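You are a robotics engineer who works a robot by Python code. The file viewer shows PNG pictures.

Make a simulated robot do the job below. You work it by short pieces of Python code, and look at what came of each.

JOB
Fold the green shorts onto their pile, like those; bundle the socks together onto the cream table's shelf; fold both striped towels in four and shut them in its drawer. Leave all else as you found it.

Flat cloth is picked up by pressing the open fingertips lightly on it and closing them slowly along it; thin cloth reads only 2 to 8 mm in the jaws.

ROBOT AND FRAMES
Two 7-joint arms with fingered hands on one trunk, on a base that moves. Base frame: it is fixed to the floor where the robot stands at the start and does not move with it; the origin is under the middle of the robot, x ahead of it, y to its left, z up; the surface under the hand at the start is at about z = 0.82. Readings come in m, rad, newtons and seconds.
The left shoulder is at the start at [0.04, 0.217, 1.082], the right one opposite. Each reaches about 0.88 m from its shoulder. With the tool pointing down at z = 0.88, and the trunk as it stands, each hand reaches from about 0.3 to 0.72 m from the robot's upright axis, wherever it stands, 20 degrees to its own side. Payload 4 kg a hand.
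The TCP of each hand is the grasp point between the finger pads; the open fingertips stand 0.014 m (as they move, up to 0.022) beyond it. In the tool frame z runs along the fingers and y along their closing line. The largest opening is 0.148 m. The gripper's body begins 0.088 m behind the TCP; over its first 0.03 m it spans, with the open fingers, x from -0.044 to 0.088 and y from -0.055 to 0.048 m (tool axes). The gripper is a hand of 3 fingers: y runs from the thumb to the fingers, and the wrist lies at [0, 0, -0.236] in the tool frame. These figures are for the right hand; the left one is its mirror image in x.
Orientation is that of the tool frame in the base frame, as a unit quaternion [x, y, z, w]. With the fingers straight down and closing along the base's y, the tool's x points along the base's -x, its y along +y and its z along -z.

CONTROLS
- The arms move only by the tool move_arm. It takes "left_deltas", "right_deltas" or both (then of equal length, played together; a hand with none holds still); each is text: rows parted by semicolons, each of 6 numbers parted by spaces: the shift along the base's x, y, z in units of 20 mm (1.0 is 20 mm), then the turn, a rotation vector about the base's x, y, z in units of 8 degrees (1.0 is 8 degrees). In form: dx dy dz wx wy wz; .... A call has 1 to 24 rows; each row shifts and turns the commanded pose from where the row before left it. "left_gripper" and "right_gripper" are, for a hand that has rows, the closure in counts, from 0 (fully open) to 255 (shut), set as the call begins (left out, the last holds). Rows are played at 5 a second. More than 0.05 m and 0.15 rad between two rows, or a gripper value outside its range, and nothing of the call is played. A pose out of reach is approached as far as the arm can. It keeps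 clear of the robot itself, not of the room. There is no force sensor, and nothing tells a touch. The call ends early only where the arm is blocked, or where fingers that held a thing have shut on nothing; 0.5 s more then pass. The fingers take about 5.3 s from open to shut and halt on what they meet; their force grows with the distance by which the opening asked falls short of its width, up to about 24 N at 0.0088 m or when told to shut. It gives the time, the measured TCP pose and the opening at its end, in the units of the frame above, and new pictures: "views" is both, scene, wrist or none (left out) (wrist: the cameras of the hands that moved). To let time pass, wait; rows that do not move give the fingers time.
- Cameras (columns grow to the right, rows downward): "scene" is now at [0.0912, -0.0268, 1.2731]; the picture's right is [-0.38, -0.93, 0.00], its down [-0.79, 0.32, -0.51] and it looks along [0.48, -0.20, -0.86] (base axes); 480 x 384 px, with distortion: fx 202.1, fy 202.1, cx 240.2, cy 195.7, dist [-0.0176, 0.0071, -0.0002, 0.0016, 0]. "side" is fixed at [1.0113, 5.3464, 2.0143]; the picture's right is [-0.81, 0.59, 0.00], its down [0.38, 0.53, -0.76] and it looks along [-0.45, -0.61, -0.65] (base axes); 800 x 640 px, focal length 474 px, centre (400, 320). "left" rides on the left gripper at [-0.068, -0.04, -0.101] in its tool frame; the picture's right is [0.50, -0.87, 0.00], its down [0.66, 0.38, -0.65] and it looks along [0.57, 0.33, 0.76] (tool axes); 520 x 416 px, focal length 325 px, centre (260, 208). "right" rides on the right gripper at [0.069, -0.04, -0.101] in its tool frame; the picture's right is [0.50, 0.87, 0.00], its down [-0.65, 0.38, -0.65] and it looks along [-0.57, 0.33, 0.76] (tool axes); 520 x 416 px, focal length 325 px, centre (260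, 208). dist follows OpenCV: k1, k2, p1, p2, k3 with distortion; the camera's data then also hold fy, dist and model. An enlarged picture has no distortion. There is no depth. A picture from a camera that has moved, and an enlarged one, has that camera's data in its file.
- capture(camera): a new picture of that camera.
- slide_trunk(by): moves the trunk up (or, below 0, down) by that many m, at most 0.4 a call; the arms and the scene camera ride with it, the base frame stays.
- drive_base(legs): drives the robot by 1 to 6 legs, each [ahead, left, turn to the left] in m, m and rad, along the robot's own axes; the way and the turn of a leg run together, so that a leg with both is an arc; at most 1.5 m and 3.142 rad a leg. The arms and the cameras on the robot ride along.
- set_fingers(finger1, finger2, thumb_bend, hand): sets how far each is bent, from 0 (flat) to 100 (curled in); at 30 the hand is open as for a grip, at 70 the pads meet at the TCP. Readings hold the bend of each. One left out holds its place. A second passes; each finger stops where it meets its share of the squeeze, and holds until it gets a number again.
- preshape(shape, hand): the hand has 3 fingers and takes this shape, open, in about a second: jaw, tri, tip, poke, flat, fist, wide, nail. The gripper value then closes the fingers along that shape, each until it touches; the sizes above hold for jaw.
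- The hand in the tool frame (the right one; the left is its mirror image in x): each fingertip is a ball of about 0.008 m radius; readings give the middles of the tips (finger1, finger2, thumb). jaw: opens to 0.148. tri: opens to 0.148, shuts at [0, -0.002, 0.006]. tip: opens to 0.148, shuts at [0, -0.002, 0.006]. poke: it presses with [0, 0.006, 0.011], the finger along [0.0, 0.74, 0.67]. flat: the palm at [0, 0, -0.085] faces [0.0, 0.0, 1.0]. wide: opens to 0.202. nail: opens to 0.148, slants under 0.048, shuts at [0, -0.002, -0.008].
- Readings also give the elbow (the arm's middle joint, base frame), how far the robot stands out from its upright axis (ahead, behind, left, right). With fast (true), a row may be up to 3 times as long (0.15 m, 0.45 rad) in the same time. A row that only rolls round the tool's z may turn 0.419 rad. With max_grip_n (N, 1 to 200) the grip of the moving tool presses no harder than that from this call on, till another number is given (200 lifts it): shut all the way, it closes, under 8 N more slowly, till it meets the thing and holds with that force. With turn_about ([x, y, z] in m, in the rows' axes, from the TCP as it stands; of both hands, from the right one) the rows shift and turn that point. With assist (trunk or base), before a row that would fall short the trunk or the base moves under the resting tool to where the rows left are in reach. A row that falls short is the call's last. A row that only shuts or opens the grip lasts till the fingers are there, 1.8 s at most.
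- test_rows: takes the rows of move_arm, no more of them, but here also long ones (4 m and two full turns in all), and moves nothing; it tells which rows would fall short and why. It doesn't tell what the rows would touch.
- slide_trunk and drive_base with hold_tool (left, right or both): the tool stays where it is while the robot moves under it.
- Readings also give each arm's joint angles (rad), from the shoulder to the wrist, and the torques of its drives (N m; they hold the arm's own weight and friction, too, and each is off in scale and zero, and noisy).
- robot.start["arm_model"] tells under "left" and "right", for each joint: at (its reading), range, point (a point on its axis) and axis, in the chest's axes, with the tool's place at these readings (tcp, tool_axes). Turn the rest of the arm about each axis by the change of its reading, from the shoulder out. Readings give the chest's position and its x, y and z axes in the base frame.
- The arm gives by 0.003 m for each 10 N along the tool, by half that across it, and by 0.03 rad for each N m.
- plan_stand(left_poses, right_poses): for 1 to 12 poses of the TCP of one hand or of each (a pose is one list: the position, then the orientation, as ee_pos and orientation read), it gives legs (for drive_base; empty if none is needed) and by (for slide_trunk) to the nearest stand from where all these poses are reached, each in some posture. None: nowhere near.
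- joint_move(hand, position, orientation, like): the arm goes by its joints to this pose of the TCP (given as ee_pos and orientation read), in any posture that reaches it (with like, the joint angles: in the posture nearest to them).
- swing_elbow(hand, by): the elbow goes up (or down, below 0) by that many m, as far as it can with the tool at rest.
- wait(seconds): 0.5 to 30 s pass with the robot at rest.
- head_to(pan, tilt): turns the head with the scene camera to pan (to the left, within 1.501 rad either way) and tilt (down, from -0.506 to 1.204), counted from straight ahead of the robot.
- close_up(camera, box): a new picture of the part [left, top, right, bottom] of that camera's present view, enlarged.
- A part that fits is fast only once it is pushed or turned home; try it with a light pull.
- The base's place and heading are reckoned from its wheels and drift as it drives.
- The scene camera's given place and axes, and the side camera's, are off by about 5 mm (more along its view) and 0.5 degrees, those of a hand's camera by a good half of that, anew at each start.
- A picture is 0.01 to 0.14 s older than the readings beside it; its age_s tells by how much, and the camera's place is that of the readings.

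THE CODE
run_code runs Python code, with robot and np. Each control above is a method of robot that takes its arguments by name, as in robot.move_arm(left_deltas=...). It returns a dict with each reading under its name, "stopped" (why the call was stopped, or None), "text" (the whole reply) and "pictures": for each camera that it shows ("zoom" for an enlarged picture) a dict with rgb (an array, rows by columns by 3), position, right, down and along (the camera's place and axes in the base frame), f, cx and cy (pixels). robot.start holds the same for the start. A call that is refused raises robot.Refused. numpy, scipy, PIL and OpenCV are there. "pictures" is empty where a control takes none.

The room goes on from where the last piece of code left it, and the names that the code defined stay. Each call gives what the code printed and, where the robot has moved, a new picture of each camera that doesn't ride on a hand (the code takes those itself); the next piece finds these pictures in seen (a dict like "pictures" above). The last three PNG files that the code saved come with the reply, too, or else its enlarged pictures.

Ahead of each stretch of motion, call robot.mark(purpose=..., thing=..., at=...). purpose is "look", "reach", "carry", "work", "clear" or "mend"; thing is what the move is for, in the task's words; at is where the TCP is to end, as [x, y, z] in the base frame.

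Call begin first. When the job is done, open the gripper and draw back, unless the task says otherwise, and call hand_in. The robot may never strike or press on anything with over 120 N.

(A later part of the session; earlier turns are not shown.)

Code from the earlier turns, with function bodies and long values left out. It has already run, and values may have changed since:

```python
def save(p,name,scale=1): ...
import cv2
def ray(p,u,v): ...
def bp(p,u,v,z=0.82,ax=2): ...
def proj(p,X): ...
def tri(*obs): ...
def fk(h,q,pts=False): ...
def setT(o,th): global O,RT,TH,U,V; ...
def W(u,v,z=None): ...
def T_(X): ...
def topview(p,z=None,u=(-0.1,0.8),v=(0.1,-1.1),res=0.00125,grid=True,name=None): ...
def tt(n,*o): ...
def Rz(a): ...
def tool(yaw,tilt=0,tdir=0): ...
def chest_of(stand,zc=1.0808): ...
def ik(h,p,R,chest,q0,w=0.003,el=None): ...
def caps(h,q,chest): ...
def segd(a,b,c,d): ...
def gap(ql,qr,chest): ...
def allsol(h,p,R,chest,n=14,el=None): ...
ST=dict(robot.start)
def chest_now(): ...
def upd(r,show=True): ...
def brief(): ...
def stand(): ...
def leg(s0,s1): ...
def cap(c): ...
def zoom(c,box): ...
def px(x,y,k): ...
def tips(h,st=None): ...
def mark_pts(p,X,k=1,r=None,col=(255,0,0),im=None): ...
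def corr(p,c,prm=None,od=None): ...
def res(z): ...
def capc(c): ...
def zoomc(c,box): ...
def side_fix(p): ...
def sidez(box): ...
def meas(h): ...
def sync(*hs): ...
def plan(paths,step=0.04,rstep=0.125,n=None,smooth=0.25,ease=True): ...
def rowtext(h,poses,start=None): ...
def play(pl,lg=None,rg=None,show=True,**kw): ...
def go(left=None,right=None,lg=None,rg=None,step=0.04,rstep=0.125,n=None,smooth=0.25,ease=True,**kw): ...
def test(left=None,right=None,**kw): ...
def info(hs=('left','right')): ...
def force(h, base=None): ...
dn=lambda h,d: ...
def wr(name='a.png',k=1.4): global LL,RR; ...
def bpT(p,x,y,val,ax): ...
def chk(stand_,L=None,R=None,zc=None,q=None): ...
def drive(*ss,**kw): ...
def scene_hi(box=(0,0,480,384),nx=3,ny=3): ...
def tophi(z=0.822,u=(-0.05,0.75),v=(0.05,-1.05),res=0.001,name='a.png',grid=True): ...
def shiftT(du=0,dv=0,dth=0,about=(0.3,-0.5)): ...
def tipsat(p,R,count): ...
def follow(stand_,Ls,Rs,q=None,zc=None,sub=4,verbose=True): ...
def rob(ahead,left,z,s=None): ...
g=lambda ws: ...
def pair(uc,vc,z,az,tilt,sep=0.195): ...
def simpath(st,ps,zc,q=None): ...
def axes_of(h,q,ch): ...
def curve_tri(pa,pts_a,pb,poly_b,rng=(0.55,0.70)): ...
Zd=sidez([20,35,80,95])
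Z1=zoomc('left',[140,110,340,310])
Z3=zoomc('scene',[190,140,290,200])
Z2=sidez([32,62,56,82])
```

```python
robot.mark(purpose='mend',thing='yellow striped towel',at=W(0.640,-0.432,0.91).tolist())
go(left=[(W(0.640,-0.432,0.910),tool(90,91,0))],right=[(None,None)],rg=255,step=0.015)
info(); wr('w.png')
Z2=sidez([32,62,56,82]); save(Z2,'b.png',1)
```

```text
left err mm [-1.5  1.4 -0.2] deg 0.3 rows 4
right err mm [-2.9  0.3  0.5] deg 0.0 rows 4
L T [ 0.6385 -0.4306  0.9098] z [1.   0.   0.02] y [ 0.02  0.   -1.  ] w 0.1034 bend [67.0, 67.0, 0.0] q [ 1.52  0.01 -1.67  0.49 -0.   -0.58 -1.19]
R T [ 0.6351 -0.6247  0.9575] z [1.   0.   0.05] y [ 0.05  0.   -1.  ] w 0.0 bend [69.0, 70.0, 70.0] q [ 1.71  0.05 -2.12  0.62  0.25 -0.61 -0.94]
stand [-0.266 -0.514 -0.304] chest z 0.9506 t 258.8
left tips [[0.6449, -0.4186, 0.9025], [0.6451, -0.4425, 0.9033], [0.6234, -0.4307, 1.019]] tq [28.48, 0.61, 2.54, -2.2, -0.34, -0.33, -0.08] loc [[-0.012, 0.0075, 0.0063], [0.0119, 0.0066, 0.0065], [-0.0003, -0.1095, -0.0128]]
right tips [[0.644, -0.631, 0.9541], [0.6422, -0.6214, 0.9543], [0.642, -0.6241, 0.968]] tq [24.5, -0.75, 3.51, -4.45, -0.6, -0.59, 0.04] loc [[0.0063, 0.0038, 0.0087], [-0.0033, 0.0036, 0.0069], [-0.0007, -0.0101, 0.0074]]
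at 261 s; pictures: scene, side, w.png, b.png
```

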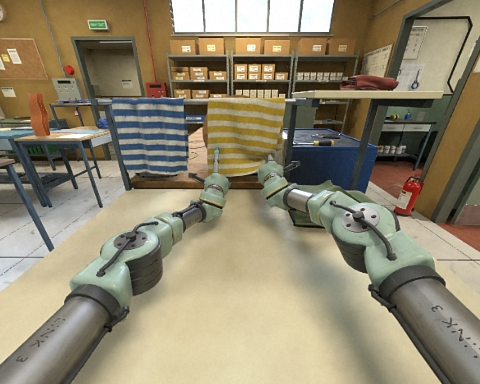

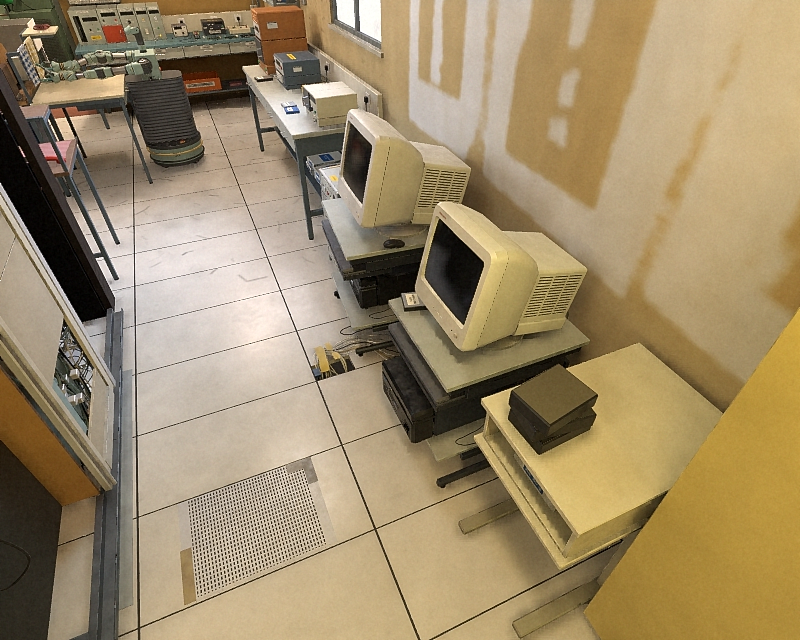

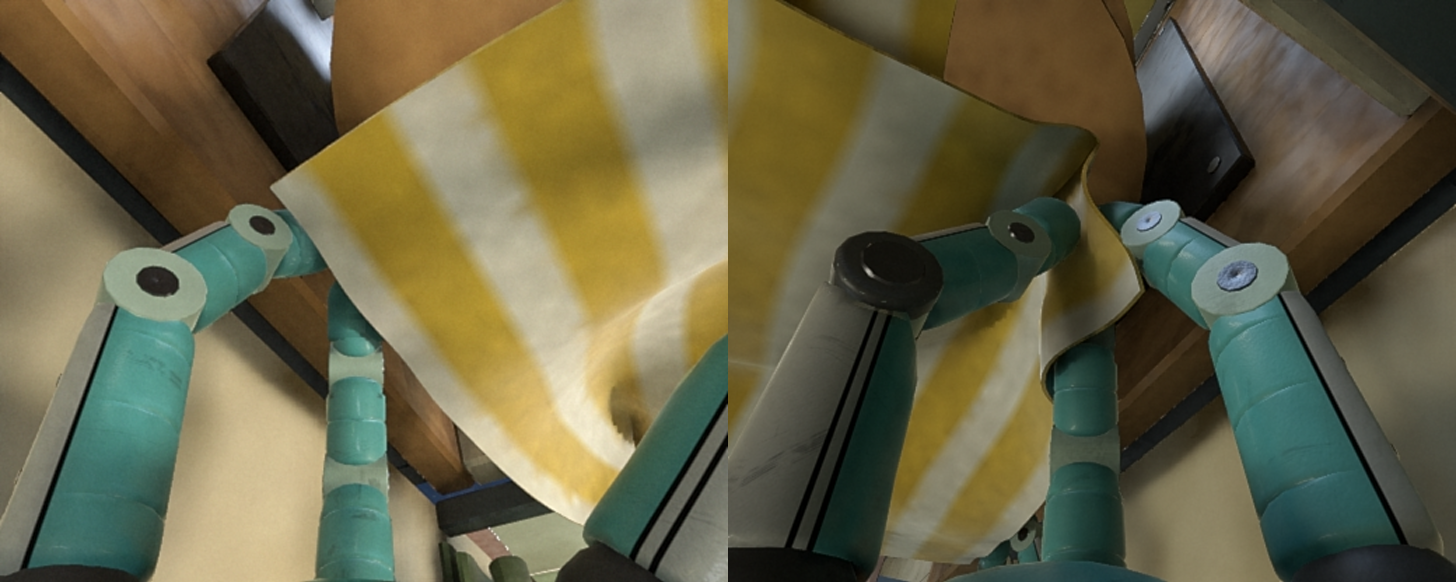

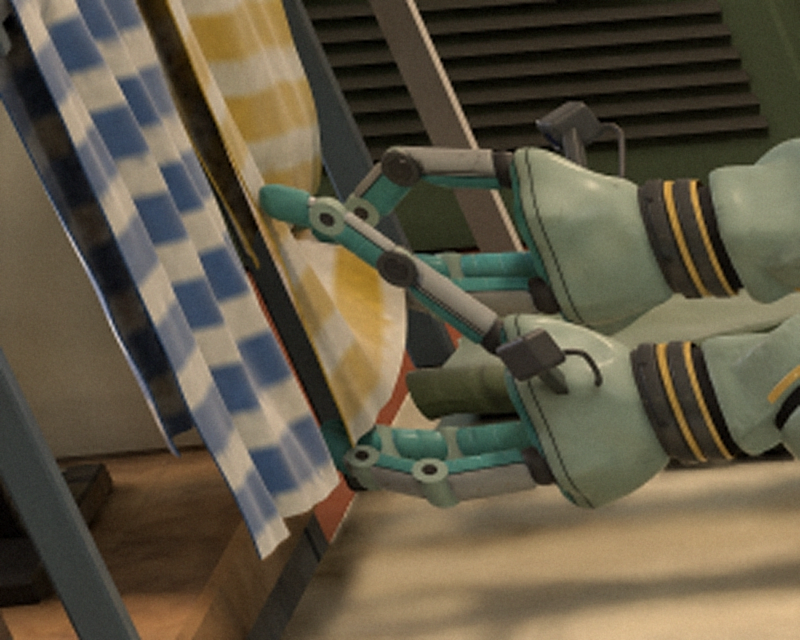

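```python
print(tt('Lc',(LL,*px(272,186,1.4)),(Z2,347,447)))
go(left=[(W(0.638,-0.432,0.934),tool(90,92,0))],right=[(W(0.618,-0.625,0.950),None)],step=0.012)
info(); wr('w.png')
Z2=sidez([32,62,56,82]); save(Z2,'b.png',1)
```

```text
Lc [ 0.6354 -0.3981  0.9059] [0.0024, 0.0024]
[ 0.9128 -0.1499  0.9059]
left err mm [-4.1  2.5  0.5] deg 0.2 rows 4
right err mm [-2.4  0.1 -0.1] deg 0.0 rows 4
L T [ 0.6339 -0.4295  0.9345] z [1.   0.   0.04] y [ 0.04  0.   -1.  ] w 0.1034 bend [67.0, 67.0, 0.0] q [ 1.56  0.05 -1.65  0.59  0.05 -0.64 -1.23]
R T [ 0.6156 -0.6249  0.9499] z [1.   0.   0.05] y [ 0.05  0.   -1.  ] w 0.0 bend [69.0, 70.0, 70.0] q [ 1.74  0.14 -2.09  0.84  0.25 -0.78 -0.89]
stand [-0.266 -0.514 -0.304] chest z 0.9506 t 267.3
left tips [[0.6405, -0.4175, 0.9273], [0.6407, -0.4414, 0.9281], [0.6171, -0.4296, 1.0435]] tq [29.23, 1.39, 3.16, -0.95, -0.6, -0.26, 0.15] loc [[-0.012, 0.0075, 0.0063], [0.0119, 0.0066, 0.0065], [-0.0003, -0.1095, -0.0128]]
right tips [[0.6239, -0.6306, 0.9459], [0.6227, -0.6215, 0.9467], [0.6225, -0.6242, 0.9604]] tq [23.58, -1.33, 4.59, -4.2, -0.66, -0.69, 0.06] loc [[0.0058, 0.0044, 0.0081], [-0.0033, 0.0036, 0.0069], [-0.0007, -0.0101, 0.0074]]
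at 268 s; pictures: scene, side, w.png, b.png
```

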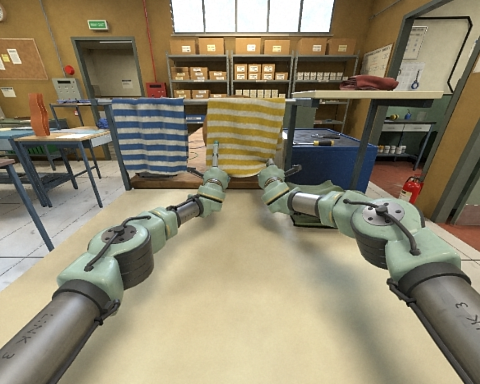

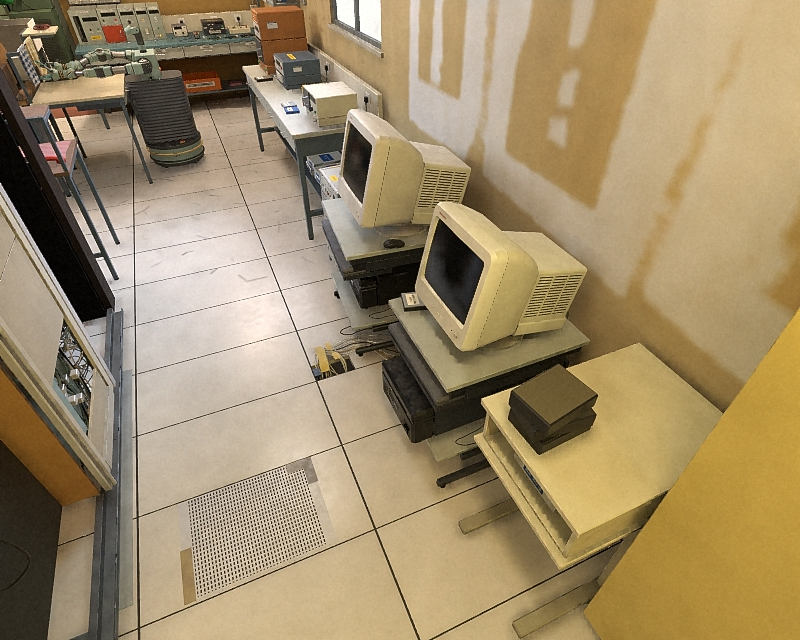

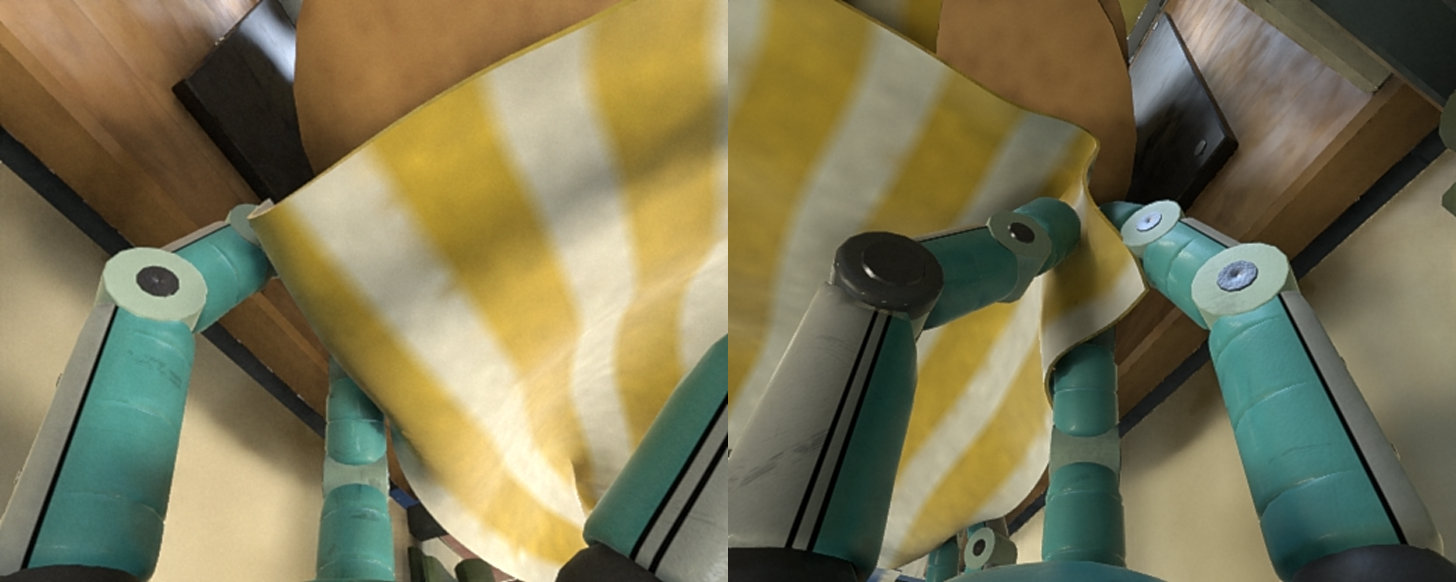

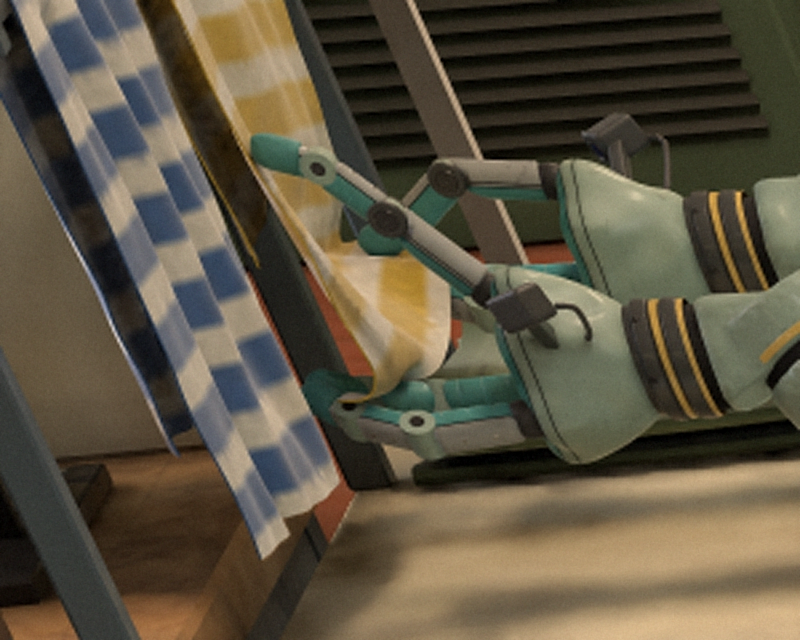

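```python
upd(robot.set_fingers(thumb_bend=45,hand='left'))
info(('left',)); wr('w.png')
Z2=sidez([32,62,56,82]); save(Z2,'b.png',1)
```

```text
L T [ 0.634  -0.4294  0.9346] z [1.   0.   0.04] y [ 0.04  0.   -1.  ] w 0.0615 bend [67.0, 67.0, 45.0] q [ 1.56  0.05 -1.65  0.59  0.05 -0.64 -1.23]
R T [ 0.6158 -0.6248  0.9503] z [1.   0.   0.05] y [ 0.05  0.   -1.  ] w 0.0 bend [69.0, 70.0, 70.0] q [ 1.74  0.13 -2.09  0.84  0.25 -0.78 -0.89]
stand [-0.266 -0.514 -0.304] chest z 0.9506 t 268.9
left tips [[0.6406, -0.4174, 0.9274], [0.6407, -0.4413, 0.9282], [0.6383, -0.4298, 1.0038]] tq [28.75, 2.15, 3.2, -1.43, -0.56, -0.15, 0.06] loc [[-0.012, 0.0075, 0.0063], [0.0119, 0.0066, 0.0065], [0.0002, -0.069, 0.0069]]
at 271 s; pictures: scene, side, w.png, b.png
```

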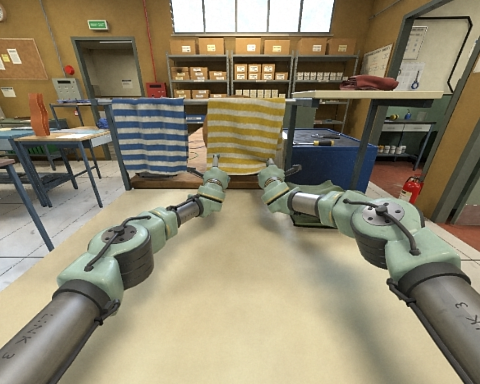

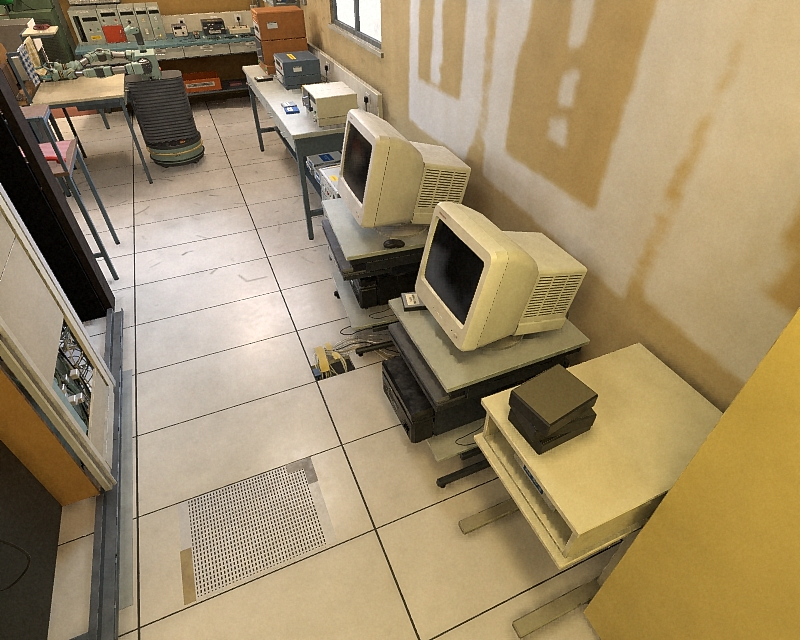

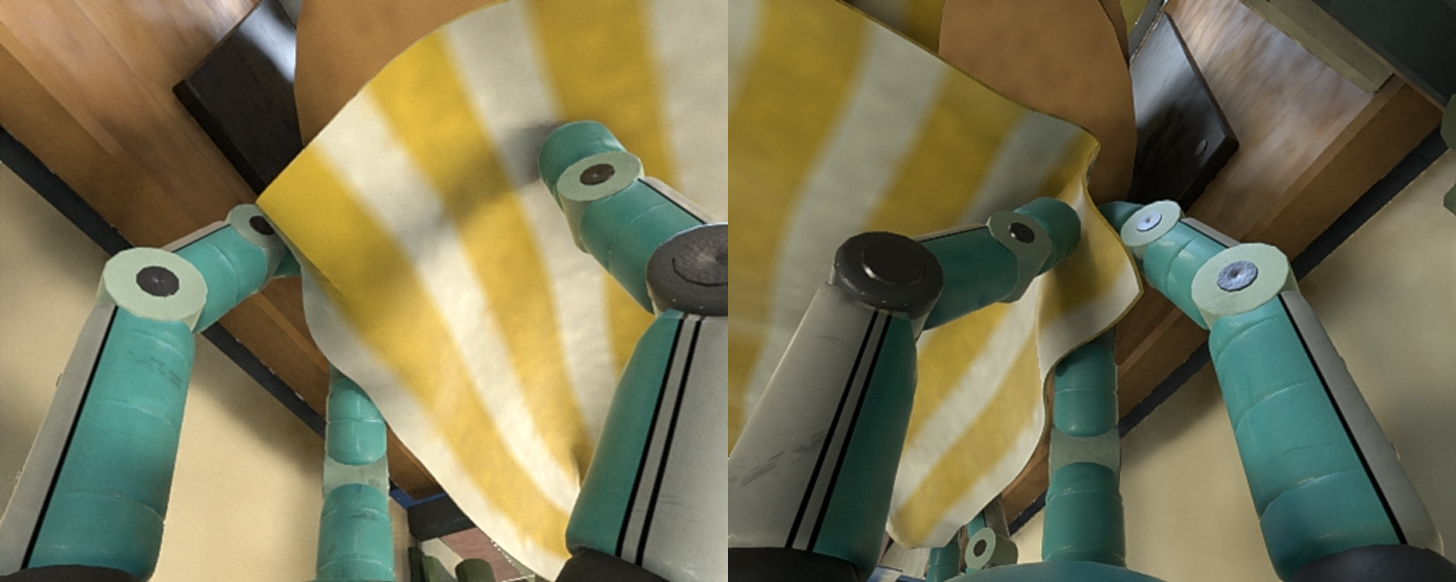

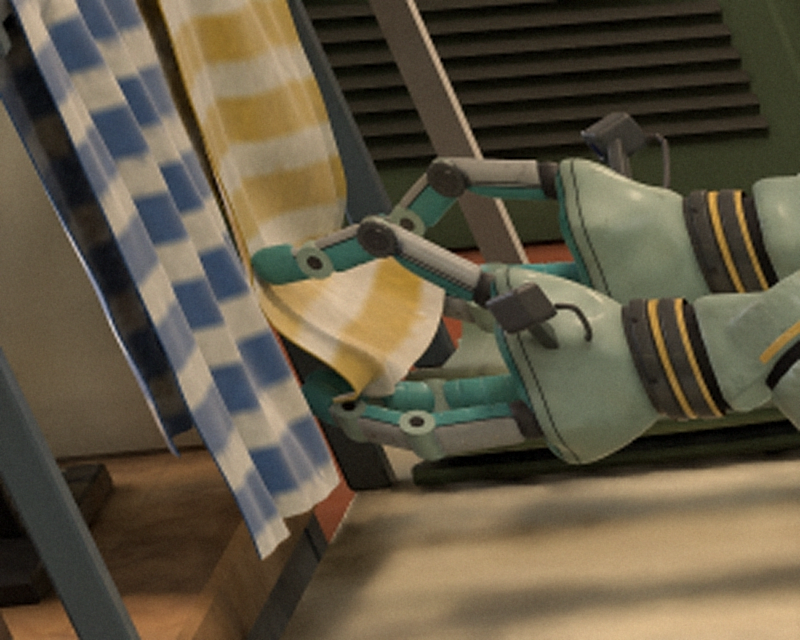

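```python
upd(robot.set_fingers(finger1=70,finger2=70,thumb_bend=72,hand='left'))
go(left=[(None,None)],right=[(None,None)],lg=255)
info(); wr('w.png')
Z2=sidez([25,45,75,85]); save(Z2,'b.png',1.2)
```

```text
L T [ 0.634  -0.4294  0.9346] z [1.   0.   0.04] y [ 0.04  0.   -1.  ] w 0.0088 bend [70.0, 70.0, 67.0] q [ 1.56  0.05 -1.65  0.59  0.05 -0.64 -1.23]
R T [ 0.6158 -0.6248  0.9503] z [ 1.   -0.    0.05] y [ 0.05  0.01 -1.  ] w 0.0 bend [69.0, 71.0, 70.0] q [ 1.74  0.13 -2.09  0.84  0.25 -0.78 -0.89]
stand [-0.266 -0.514 -0.304] chest z 0.9506 t 276.2
left err mm [-4.   2.5  0.6] deg 0.2 rows 1
right err mm [-2.2  0.2  0.3] deg 0.2 rows 1
L T [ 0.634  -0.4295  0.9346] z [1.   0.   0.04] y [ 0.04  0.   -1.  ] w 0.0 bend [70.0, 70.0, 70.0] q [ 1.56  0.05 -1.65  0.59  0.05 -0.64 -1.23]
R T [ 0.6158 -0.6248  0.9503] z [ 1.   -0.    0.05] y [ 0.05  0.01 -1.  ] w 0.0 bend [69.0, 71.0, 70.0] q [ 1.74  0.13 -2.09  0.84  0.25 -0.78 -0.89]
stand [-0.266 -0.514 -0.304] chest z 0.9506 t 277.7
left tips [[0.6412, -0.4245, 0.9319], [0.6412, -0.4349, 0.9306], [0.641, -0.4295, 0.9449]] tq [28.6, 2.07, 3.26, -1.14, -0.54, -0.27, 0.1] loc [[-0.005, 0.003, 0.0071], [0.0054, 0.0042, 0.007], [0.0, -0.01, 0.0074]]
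right tips [[0.6241, -0.6306, 0.9463], [0.6229, -0.6215, 0.9471], [0.6227, -0.6242, 0.9608]] tq [24.06, -0.9, 4.46, -4.23, -0.67, -0.66, 0.02] loc [[0.0058, 0.0044, 0.0081], [-0.0033, 0.0036, 0.0069], [-0.0007, -0.0101, 0.0074]]
at 278 s; pictures: scene, side, w.png, b.png
```

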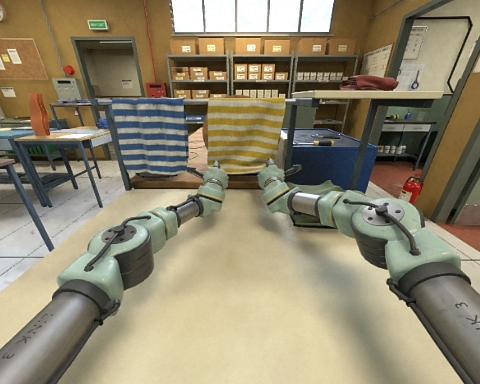

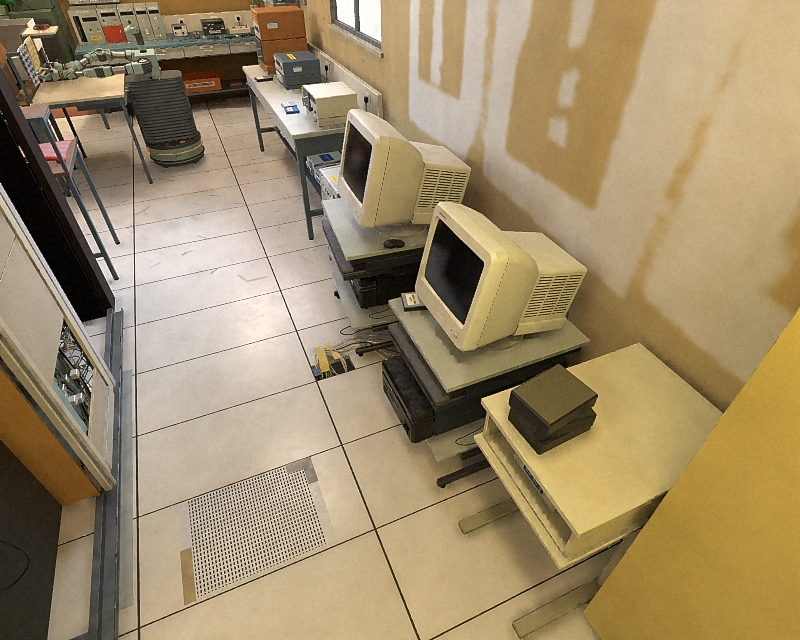

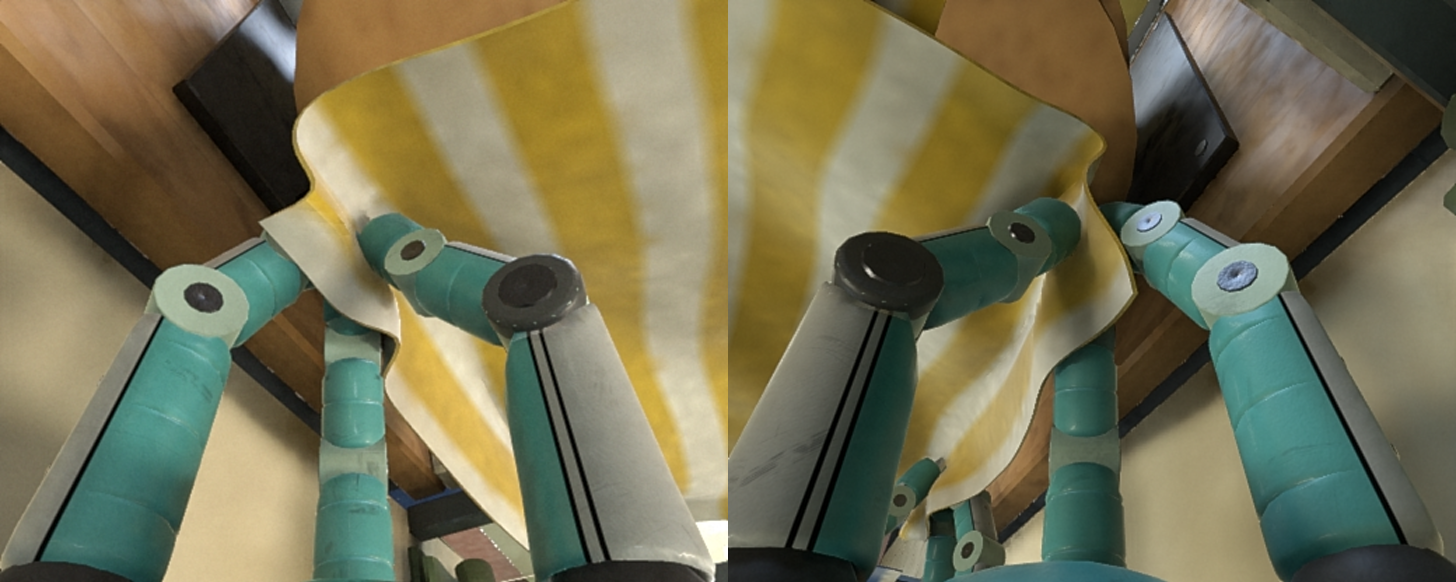

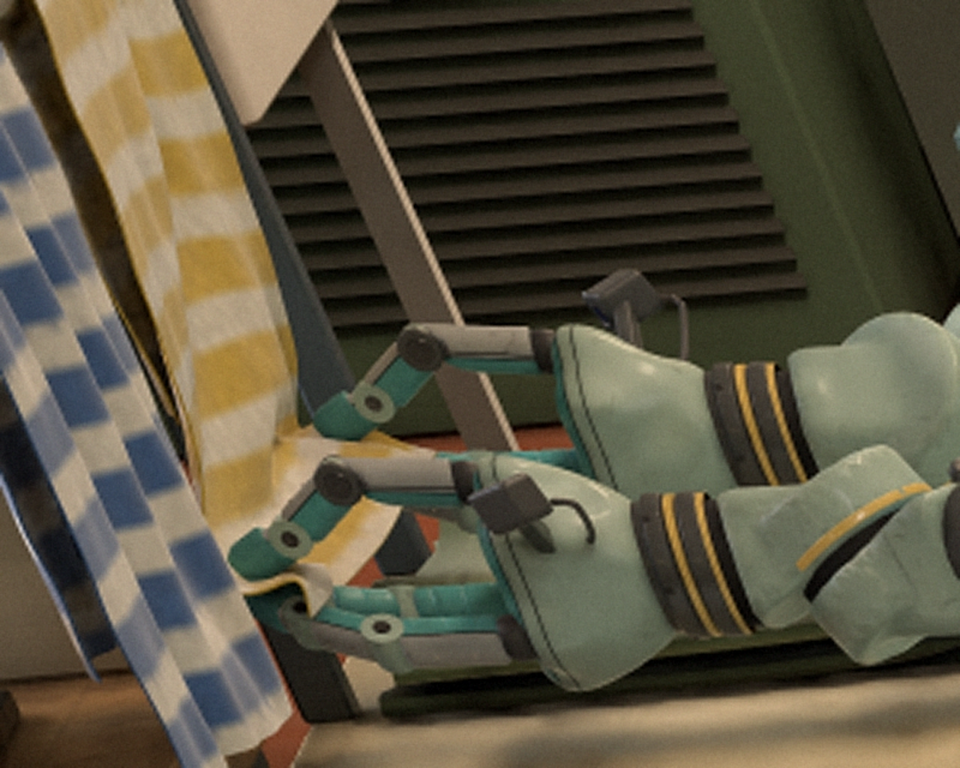

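```python
st=stand()
q=simpath(st,[pair(0.45,-0.527,0.97,0,90)],0.95)
for zc in (1.12,1.18,1.24):
    print('zc',zc)
    q0={h:q[h].copy() for h in q}
    ps=[pair(0.45,-0.527,0.97+zc-0.95,0,90),pair(0.22,-0.50,1.19,0,62),pair(0.20,-0.46,1.32,0,60),pair(0.45,-0.44,1.08,0,60),pair(0.33,-0.44,0.98,0,55),pair(0.20,-0.44,0.85,0,50)]
    simpath(st,ps,zc,q=q0)
```

```text
0  l [ 1.43  0.43 -1.31  1.77  0.44 -1.58 -1.33] e0.000/0.00 r [ 1.43  0.48 -1.3   1.79  0.43 -1.53 -1.35] e0.000/0.00 gap 0.075
zc 1.12
0  l [ 1.44  0.43 -1.32  1.77  0.44 -1.58 -1.32] e0.000/0.00 r [ 1.43  0.48 -1.3   1.79  0.43 -1.53 -1.35] e0.000/0.00 gap 0.075
1  l [ 1.85  0.5  -1.13  2.35  2.2  -2.72 -0.41] e0.000/0.00 r [ 1.87  0.42 -1.17  2.3   2.19 -2.72 -0.37] e0.000/0.00 gap 0.075
2  l [ 2.07  0.54 -0.94  2.05  2.55 -2.84 -0.57] e0.000/0.00 r [ 2.13  0.27 -1.05  1.92  2.49 -2.84 -0.43] e0.000/0.00 gap 0.075
3  l [ 1.42  0.54 -1.07  1.68  1.1  -1.69 -1.67] e0.000/0.00 r [ 1.53  0.21 -1.26  1.5   1.08 -1.77 -1.44] e0.000/0.00 gap 0.075
4  l [ 1.33  0.72 -1.27  2.16  1.16 -1.9  -1.23] e0.000/0.00 r [ 1.42  0.31 -1.41  1.97  1.25 -2.13 -0.92] e0.000/0.00 gap 0.075
5  l [ 1.29  0.76 -1.78  2.49  0.96 -2.06 -0.69] e0.000/0.00 r [ 1.25  0.27 -1.7   2.27  1.34 -2.5  -0.32] e0.000/0.00 gap 0.075
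zc 1.18
0  l [ 1.44  0.43 -1.32  1.77  0.44 -1.58 -1.32] e0.000/0.00 r [ 1.43  0.48 -1.3   1.79  0.43 -1.53 -1.35] e0.000/0.00 gap 0.075
1  l [ 1.74  0.52 -1.23  2.46  2.07 -2.72 -0.33] e0.000/0.00 r [ 1.77  0.43 -1.27  2.41  2.08 -2.73 -0.27] e0.000/0.00 gap 0.075
2  l [ 1.96  0.58 -0.95  2.23  2.51 -2.84 -0.46] e0.000/0.00 r [ 2.04  0.29 -1.1   2.1   2.46 -2.84 -0.29] e0.000/0.00 gap 0.075
3  l [ 1.36  0.58 -1.19  1.71  0.98 -1.56 -1.62] e0.000/0.00 r [ 1.46  0.24 -1.35  1.52  0.98 -1.68 -1.38] e0.000/0.00 gap 0.075
4  l [ 1.31  0.74 -1.46  2.14  0.96 -1.74 -1.17] e0.000/0.00 r [ 1.35  0.32 -1.52  1.95  1.08 -2.02 -0.92] e0.000/0.00 gap 0.075
5  l [ 1.27  0.72 -1.99  2.38  0.73 -1.92 -0.63] e0.000/0.00 r [ 1.16  0.28 -1.82  2.18  1.07 -2.31 -0.43] e0.000/0.00 gap 0.075
zc 1.24
0  l [ 1.44  0.43 -1.32  1.77  0.44 -1.58 -1.32] e0.000/0.00 r [ 1.43  0.48 -1.3   1.79  0.43 -1.53 -1.35] e0.000/0.00 gap 0.075
1  l [ 1.62  0.51 -1.33  2.49  1.9  -2.72 -0.3 ] e0.006/0.02 r [ 1.66  0.43 -1.4   2.48  1.92 -2.75 -0.19] e0.000/0.00 gap 0.071
2  l [ 1.84  0.6  -1.    2.39  2.44 -2.84 -0.36] e0.000/0.00 r [ 1.95  0.29 -1.18  2.24  2.4  -2.84 -0.16] e0.000/0.00 gap 0.075
3  l [ 1.32  0.6  -1.33  1.7   0.84 -1.43 -1.54] e0.000/0.00 r [ 1.4   0.25 -1.45  1.52  0.86 -1.59 -1.33] e0.000/0.00 gap 0.075
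4  l [ 1.3   0.73 -1.65  2.08  0.77 -1.61 -1.09] e0.000/0.00 r [ 1.28  0.31 -1.63  1.9   0.91 -1.9  -0.91] e0.000/0.00 gap 0.075
5  l [ 1.22  0.67 -2.13  2.24  0.55 -1.81 -0.57] e0.000/0.00 r [ 1.09  0.27 -1.92  2.05  0.85 -2.13 -0.49] e0.000/0.00 gap 0.075
at 278 s; pictures: none, as the robot has not moved
```

```python
robot.mark(purpose='carry',thing='yellow striped towel',at=W(0.13,-0.45,1.31).tolist())
L,R_=pair(0.46,-0.527,0.98,0,88,0.197)
go(left=[L],right=[R_])
upd(robot.slide_trunk(by=0.21),show=False); sync()
drive((-0.40,-0.514,0))
Zd=sidez([0,5,130,125]); save(Zd,'zd.png',1.4); wr('w.png')
```

```text
left err mm [-4.1  2.1  0.7] deg 0.5 rows 6
right err mm [-2.8  0.1  0.3] deg 0.2 rows 6
L T [ 0.4559 -0.4264  0.9807] z [ 1.    0.   -0.03] y [-0.03  0.   -1.  ] w 0.0 bend [70.0, 70.0, 70.0] q [ 1.6   0.45 -1.48  1.76  0.56 -1.57 -1.22]
R T [ 0.4572 -0.6254  0.9803] z [ 1.    0.   -0.03] y [-0.03 -0.   -1.  ] w 0.0 bend [69.0, 71.0, 70.0] q [ 1.98  0.43 -2.04  1.77  0.63 -1.43 -0.81]
stand [-0.266 -0.514 -0.304] chest z 0.9494 t 280.6
L T [ 0.3221 -0.4224  1.1894] z [ 1.    0.01 -0.04] y [-0.04  0.   -1.  ] w 0.0 bend [70.0, 70.0, 70.0] q [ 1.59  0.45 -1.47  1.76  0.56 -1.58 -1.23]
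R T [ 0.3253 -0.6213  1.1887] z [ 1.    0.01 -0.03] y [-0.03 -0.   -1.  ] w 0.0 bend [69.0, 71.0, 70.0] q [ 1.98  0.43 -2.04  1.77  0.62 -1.43 -0.8 ]
stand [-0.399 -0.518  0.212] chest z 1.161 t 286.6
at 287 s; pictures: scene, side, zd.png, w.png
```

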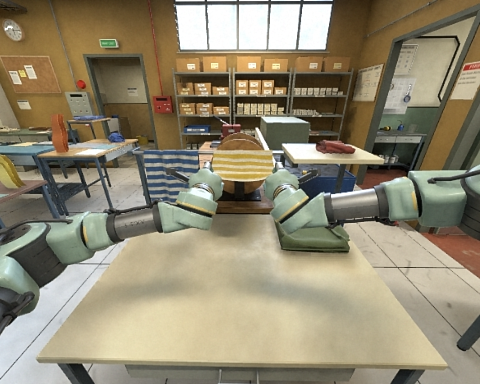

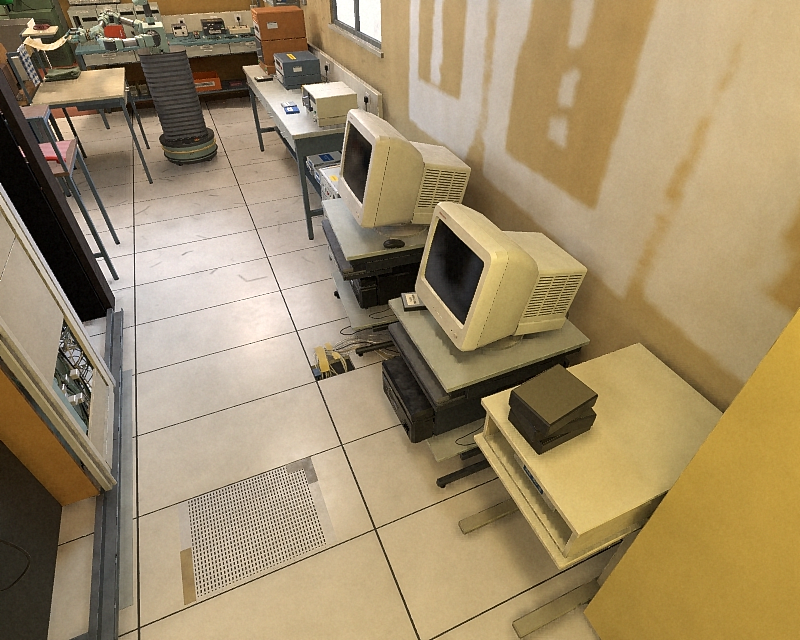

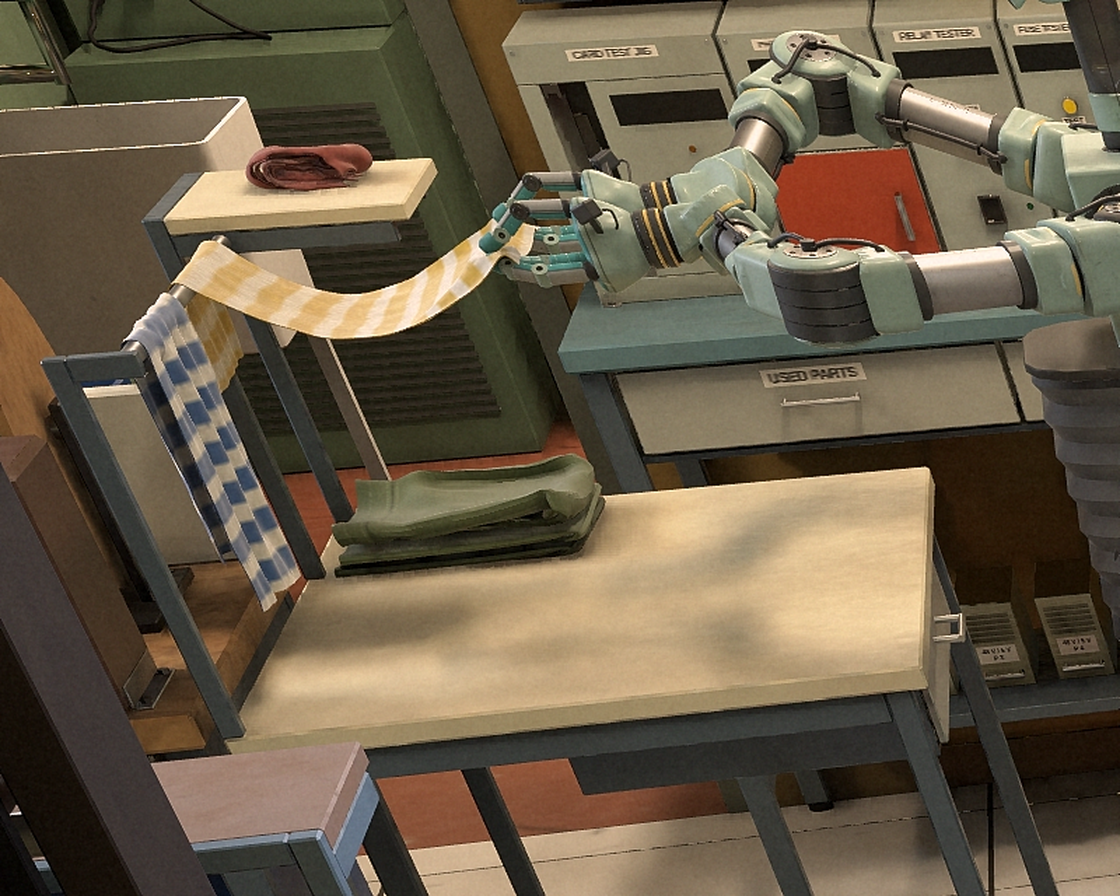

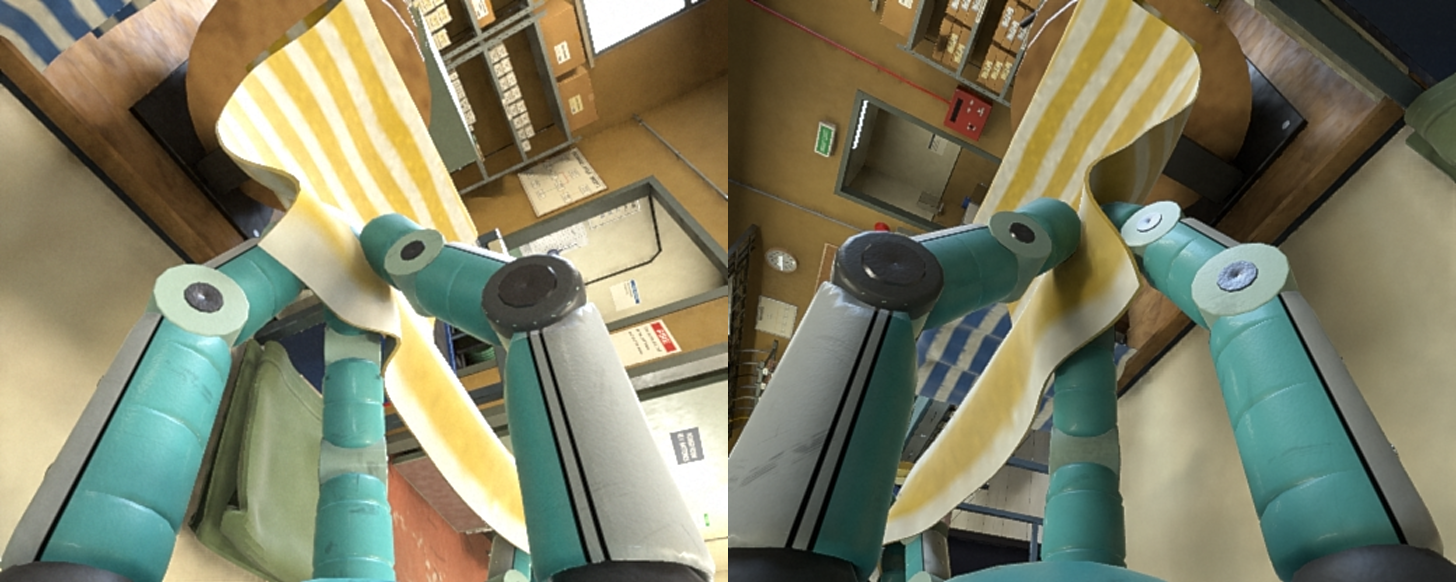

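```python
def pair2(uc,vc,z,tilt,toe=0,sep=0.197):
    return (W(uc,vc+sep/2,z),tool(90-toe,tilt,-toe)),(W(uc,vc-sep/2,z),tool(90+toe,tilt,toe))
def tp(ps,**kw): return test(left=[p[0] for p in ps],right=[p[1] for p in ps],**kw)
def gp(ps,**kw): return go(left=[p[0] for p in ps],right=[p[1] for p in ps],**kw)
st=stand()
for u1,tilt,toe in [(0.03,60,0),(0.03,70,15),(0.03,80,25),(0.05,70,15)]:
    print(u1,tilt,toe)
    ps=[pair2(0.12,-0.49,1.18,75,toe),pair2(u1,-0.45,1.31,tilt,toe)]
    simpath(st,ps,1.16); r=tp(ps)
```

```text
0.03 60 0
0  l [ 1.55  0.55 -1.18  2.48  1.6  -2.67 -0.6 ] e0.000/0.00 r [ 1.67  0.4  -1.33  2.4   1.74 -2.81 -0.32] e0.000/0.00 gap 0.077
1  l [ 2.05  0.62 -0.95  2.3   2.66 -2.84 -0.38] e0.000/0.00 r [ 2.16  0.26 -1.13  2.13  2.6  -2.84 -0.15] e0.000/0.00 gap 0.077
11 rows: every row is in reach
left fingertips at the last pose, as now bent (base frame): [[0.337, 0.034, 1.305], [0.335, 0.024, 1.302], [0.342, 0.028, 1.316]]
right fingertips at the last pose, as now bent (base frame): [[0.292, -0.169, 1.302], [0.294, -0.159, 1.304], [0.299, -0.165, 1.316]]
0.03 70 15
0  l [ 1.41  0.72 -0.98  2.49  1.24 -2.01 -1.29] e0.002/0.00 r [ 1.49  0.56 -1.12  2.46  1.27 -2.18 -1.08] e0.000/0.00 gap 0.122
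1  l [ 1.77  0.68 -0.6   2.44  2.29 -2.57 -0.9 ] e0.000/0.00 r [ 1.96  0.33 -0.94  2.35  2.25 -2.7  -0.49] e0.000/0.00 gap 0.121
11 rows: left hand would fall short: row 8 (row 8: joint 4 at its end (1 is at the shoulder); short by 0.037 m and 0.017 rad; another posture of the arm reaches the last pose; with assist the robot looks for a place from which the rows are in reach)
left fingertips at the last pose, as now bent (base frame): [[0.339, 0.032, 1.305], [0.334, 0.023, 1.303], [0.34, 0.026, 1.318]]
right fingertips at the last pose, as now bent (base frame): [[0.295, -0.168, 1.303], [0.294, -0.158, 1.305], [0.299, -0.162, 1.318]]
0.03 80 25
0  l [ 1.32  0.82 -0.88  2.46  1.19 -1.64 -1.62] e0.000/0.00 r [ 1.43  0.68 -1.04  2.45  1.16 -1.78 -1.42] e0.000/0.00 gap 0.142
1  l [ 1.53  0.75 -0.38  2.49  1.93 -2.16 -1.41] e0.005/0.02 r [ 1.81  0.43 -0.87  2.49  1.79 -2.36 -0.91] e0.001/0.00 gap 0.143
11 rows: left hand would fall short: row 8, 9 (row 8: joint 4 at its end (1 is at the shoulder); short by 0.012 m and 0.0 rad; the last pose is in reach with the trunk moved by -0.05 m; with assist the robot looks for a place from which the rows are in reach)
left fingertips at the last pose, as now bent (base frame): [[0.34, 0.03, 1.307], [0.334, 0.022, 1.304], [0.338, 0.025, 1.319]]
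right fingertips at the last pose, as now bent (base frame): [[0.297, -0.167, 1.304], [0.294, -0.157, 1.306], [0.297, -0.16, 1.319]]
0.05 70 15
0  l [ 1.41  0.72 -0.98  2.49  1.24 -2.01 -1.29] e0.002/0.00 r [ 1.49  0.56 -1.12  2.46  1.27 -2.18 -1.08] e0.000/0.00 gap 0.122
1  l [ 1.72  0.67 -0.6   2.4   2.18 -2.52 -1.01] e0.000/0.00 r [ 1.91  0.34 -0.93  2.3   2.14 -2.65 -0.62] e0.000/0.00 gap 0.121
10 rows: every row is in reach
left fingertips at the last pose, as now bent (base frame): [[0.358, 0.028, 1.305], [0.354, 0.019, 1.303], [0.36, 0.021, 1.318]]
right fingertips at the last pose, as now bent (base frame): [[0.314, -0.173, 1.303], [0.313, -0.163, 1.306], [0.318, -0.167, 1.318]]
at 287 s; pictures: scene, side
```

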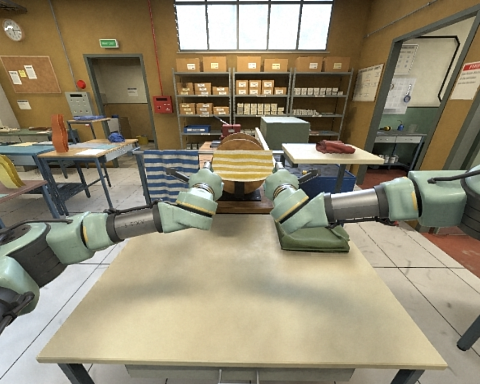

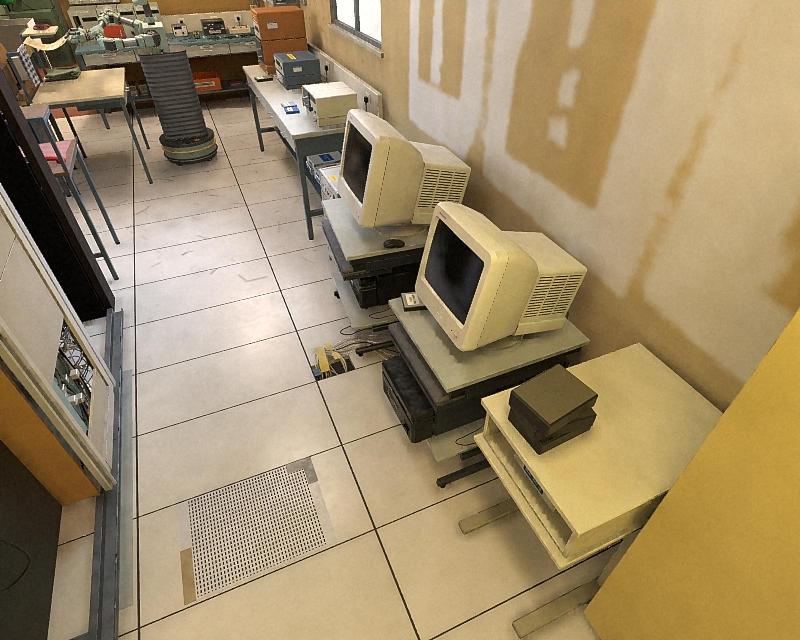

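```python
upd(robot.head_to(pan=0,tilt=0.85),show=False)
gp([pair2(0.13,-0.50,1.18,75,0),pair2(0.04,-0.45,1.33,60,0)],step=0.03)
upd(robot.wait(seconds=1.0),show=False)
Zd=sidez([0,0,130,125]); save(Zd,'zd.png',1.4); S=capc('scene'); save(S,'s.png',2)
```

```text
left err mm [-1.4  0.9  0.2] deg 0.3 rows 14
right err mm [-0.6 -0.4  0.5] deg 0.2 rows 14
L T [ 0.0386 -0.3506  1.3302] z [ 0.87 -0.   -0.5 ] y [-0.5  -0.   -0.87] w 0.0 bend [70.0, 70.0, 70.0] q [ 2.26  0.69 -1.18  2.22  2.3  -2.34 -0.82]
R T [ 0.0394 -0.5489  1.3305] z [ 0.87 -0.   -0.5 ] y [-0.5  -0.   -0.87] w 0.0 bend [70.0, 71.0, 70.0] q [ 2.62  0.35 -1.65  2.06  2.1  -1.82 -0.86]
stand [-0.399 -0.518  0.212] chest z 1.161 t 292.7
at 295 s; pictures: scene, side, zd.png, s.png
```

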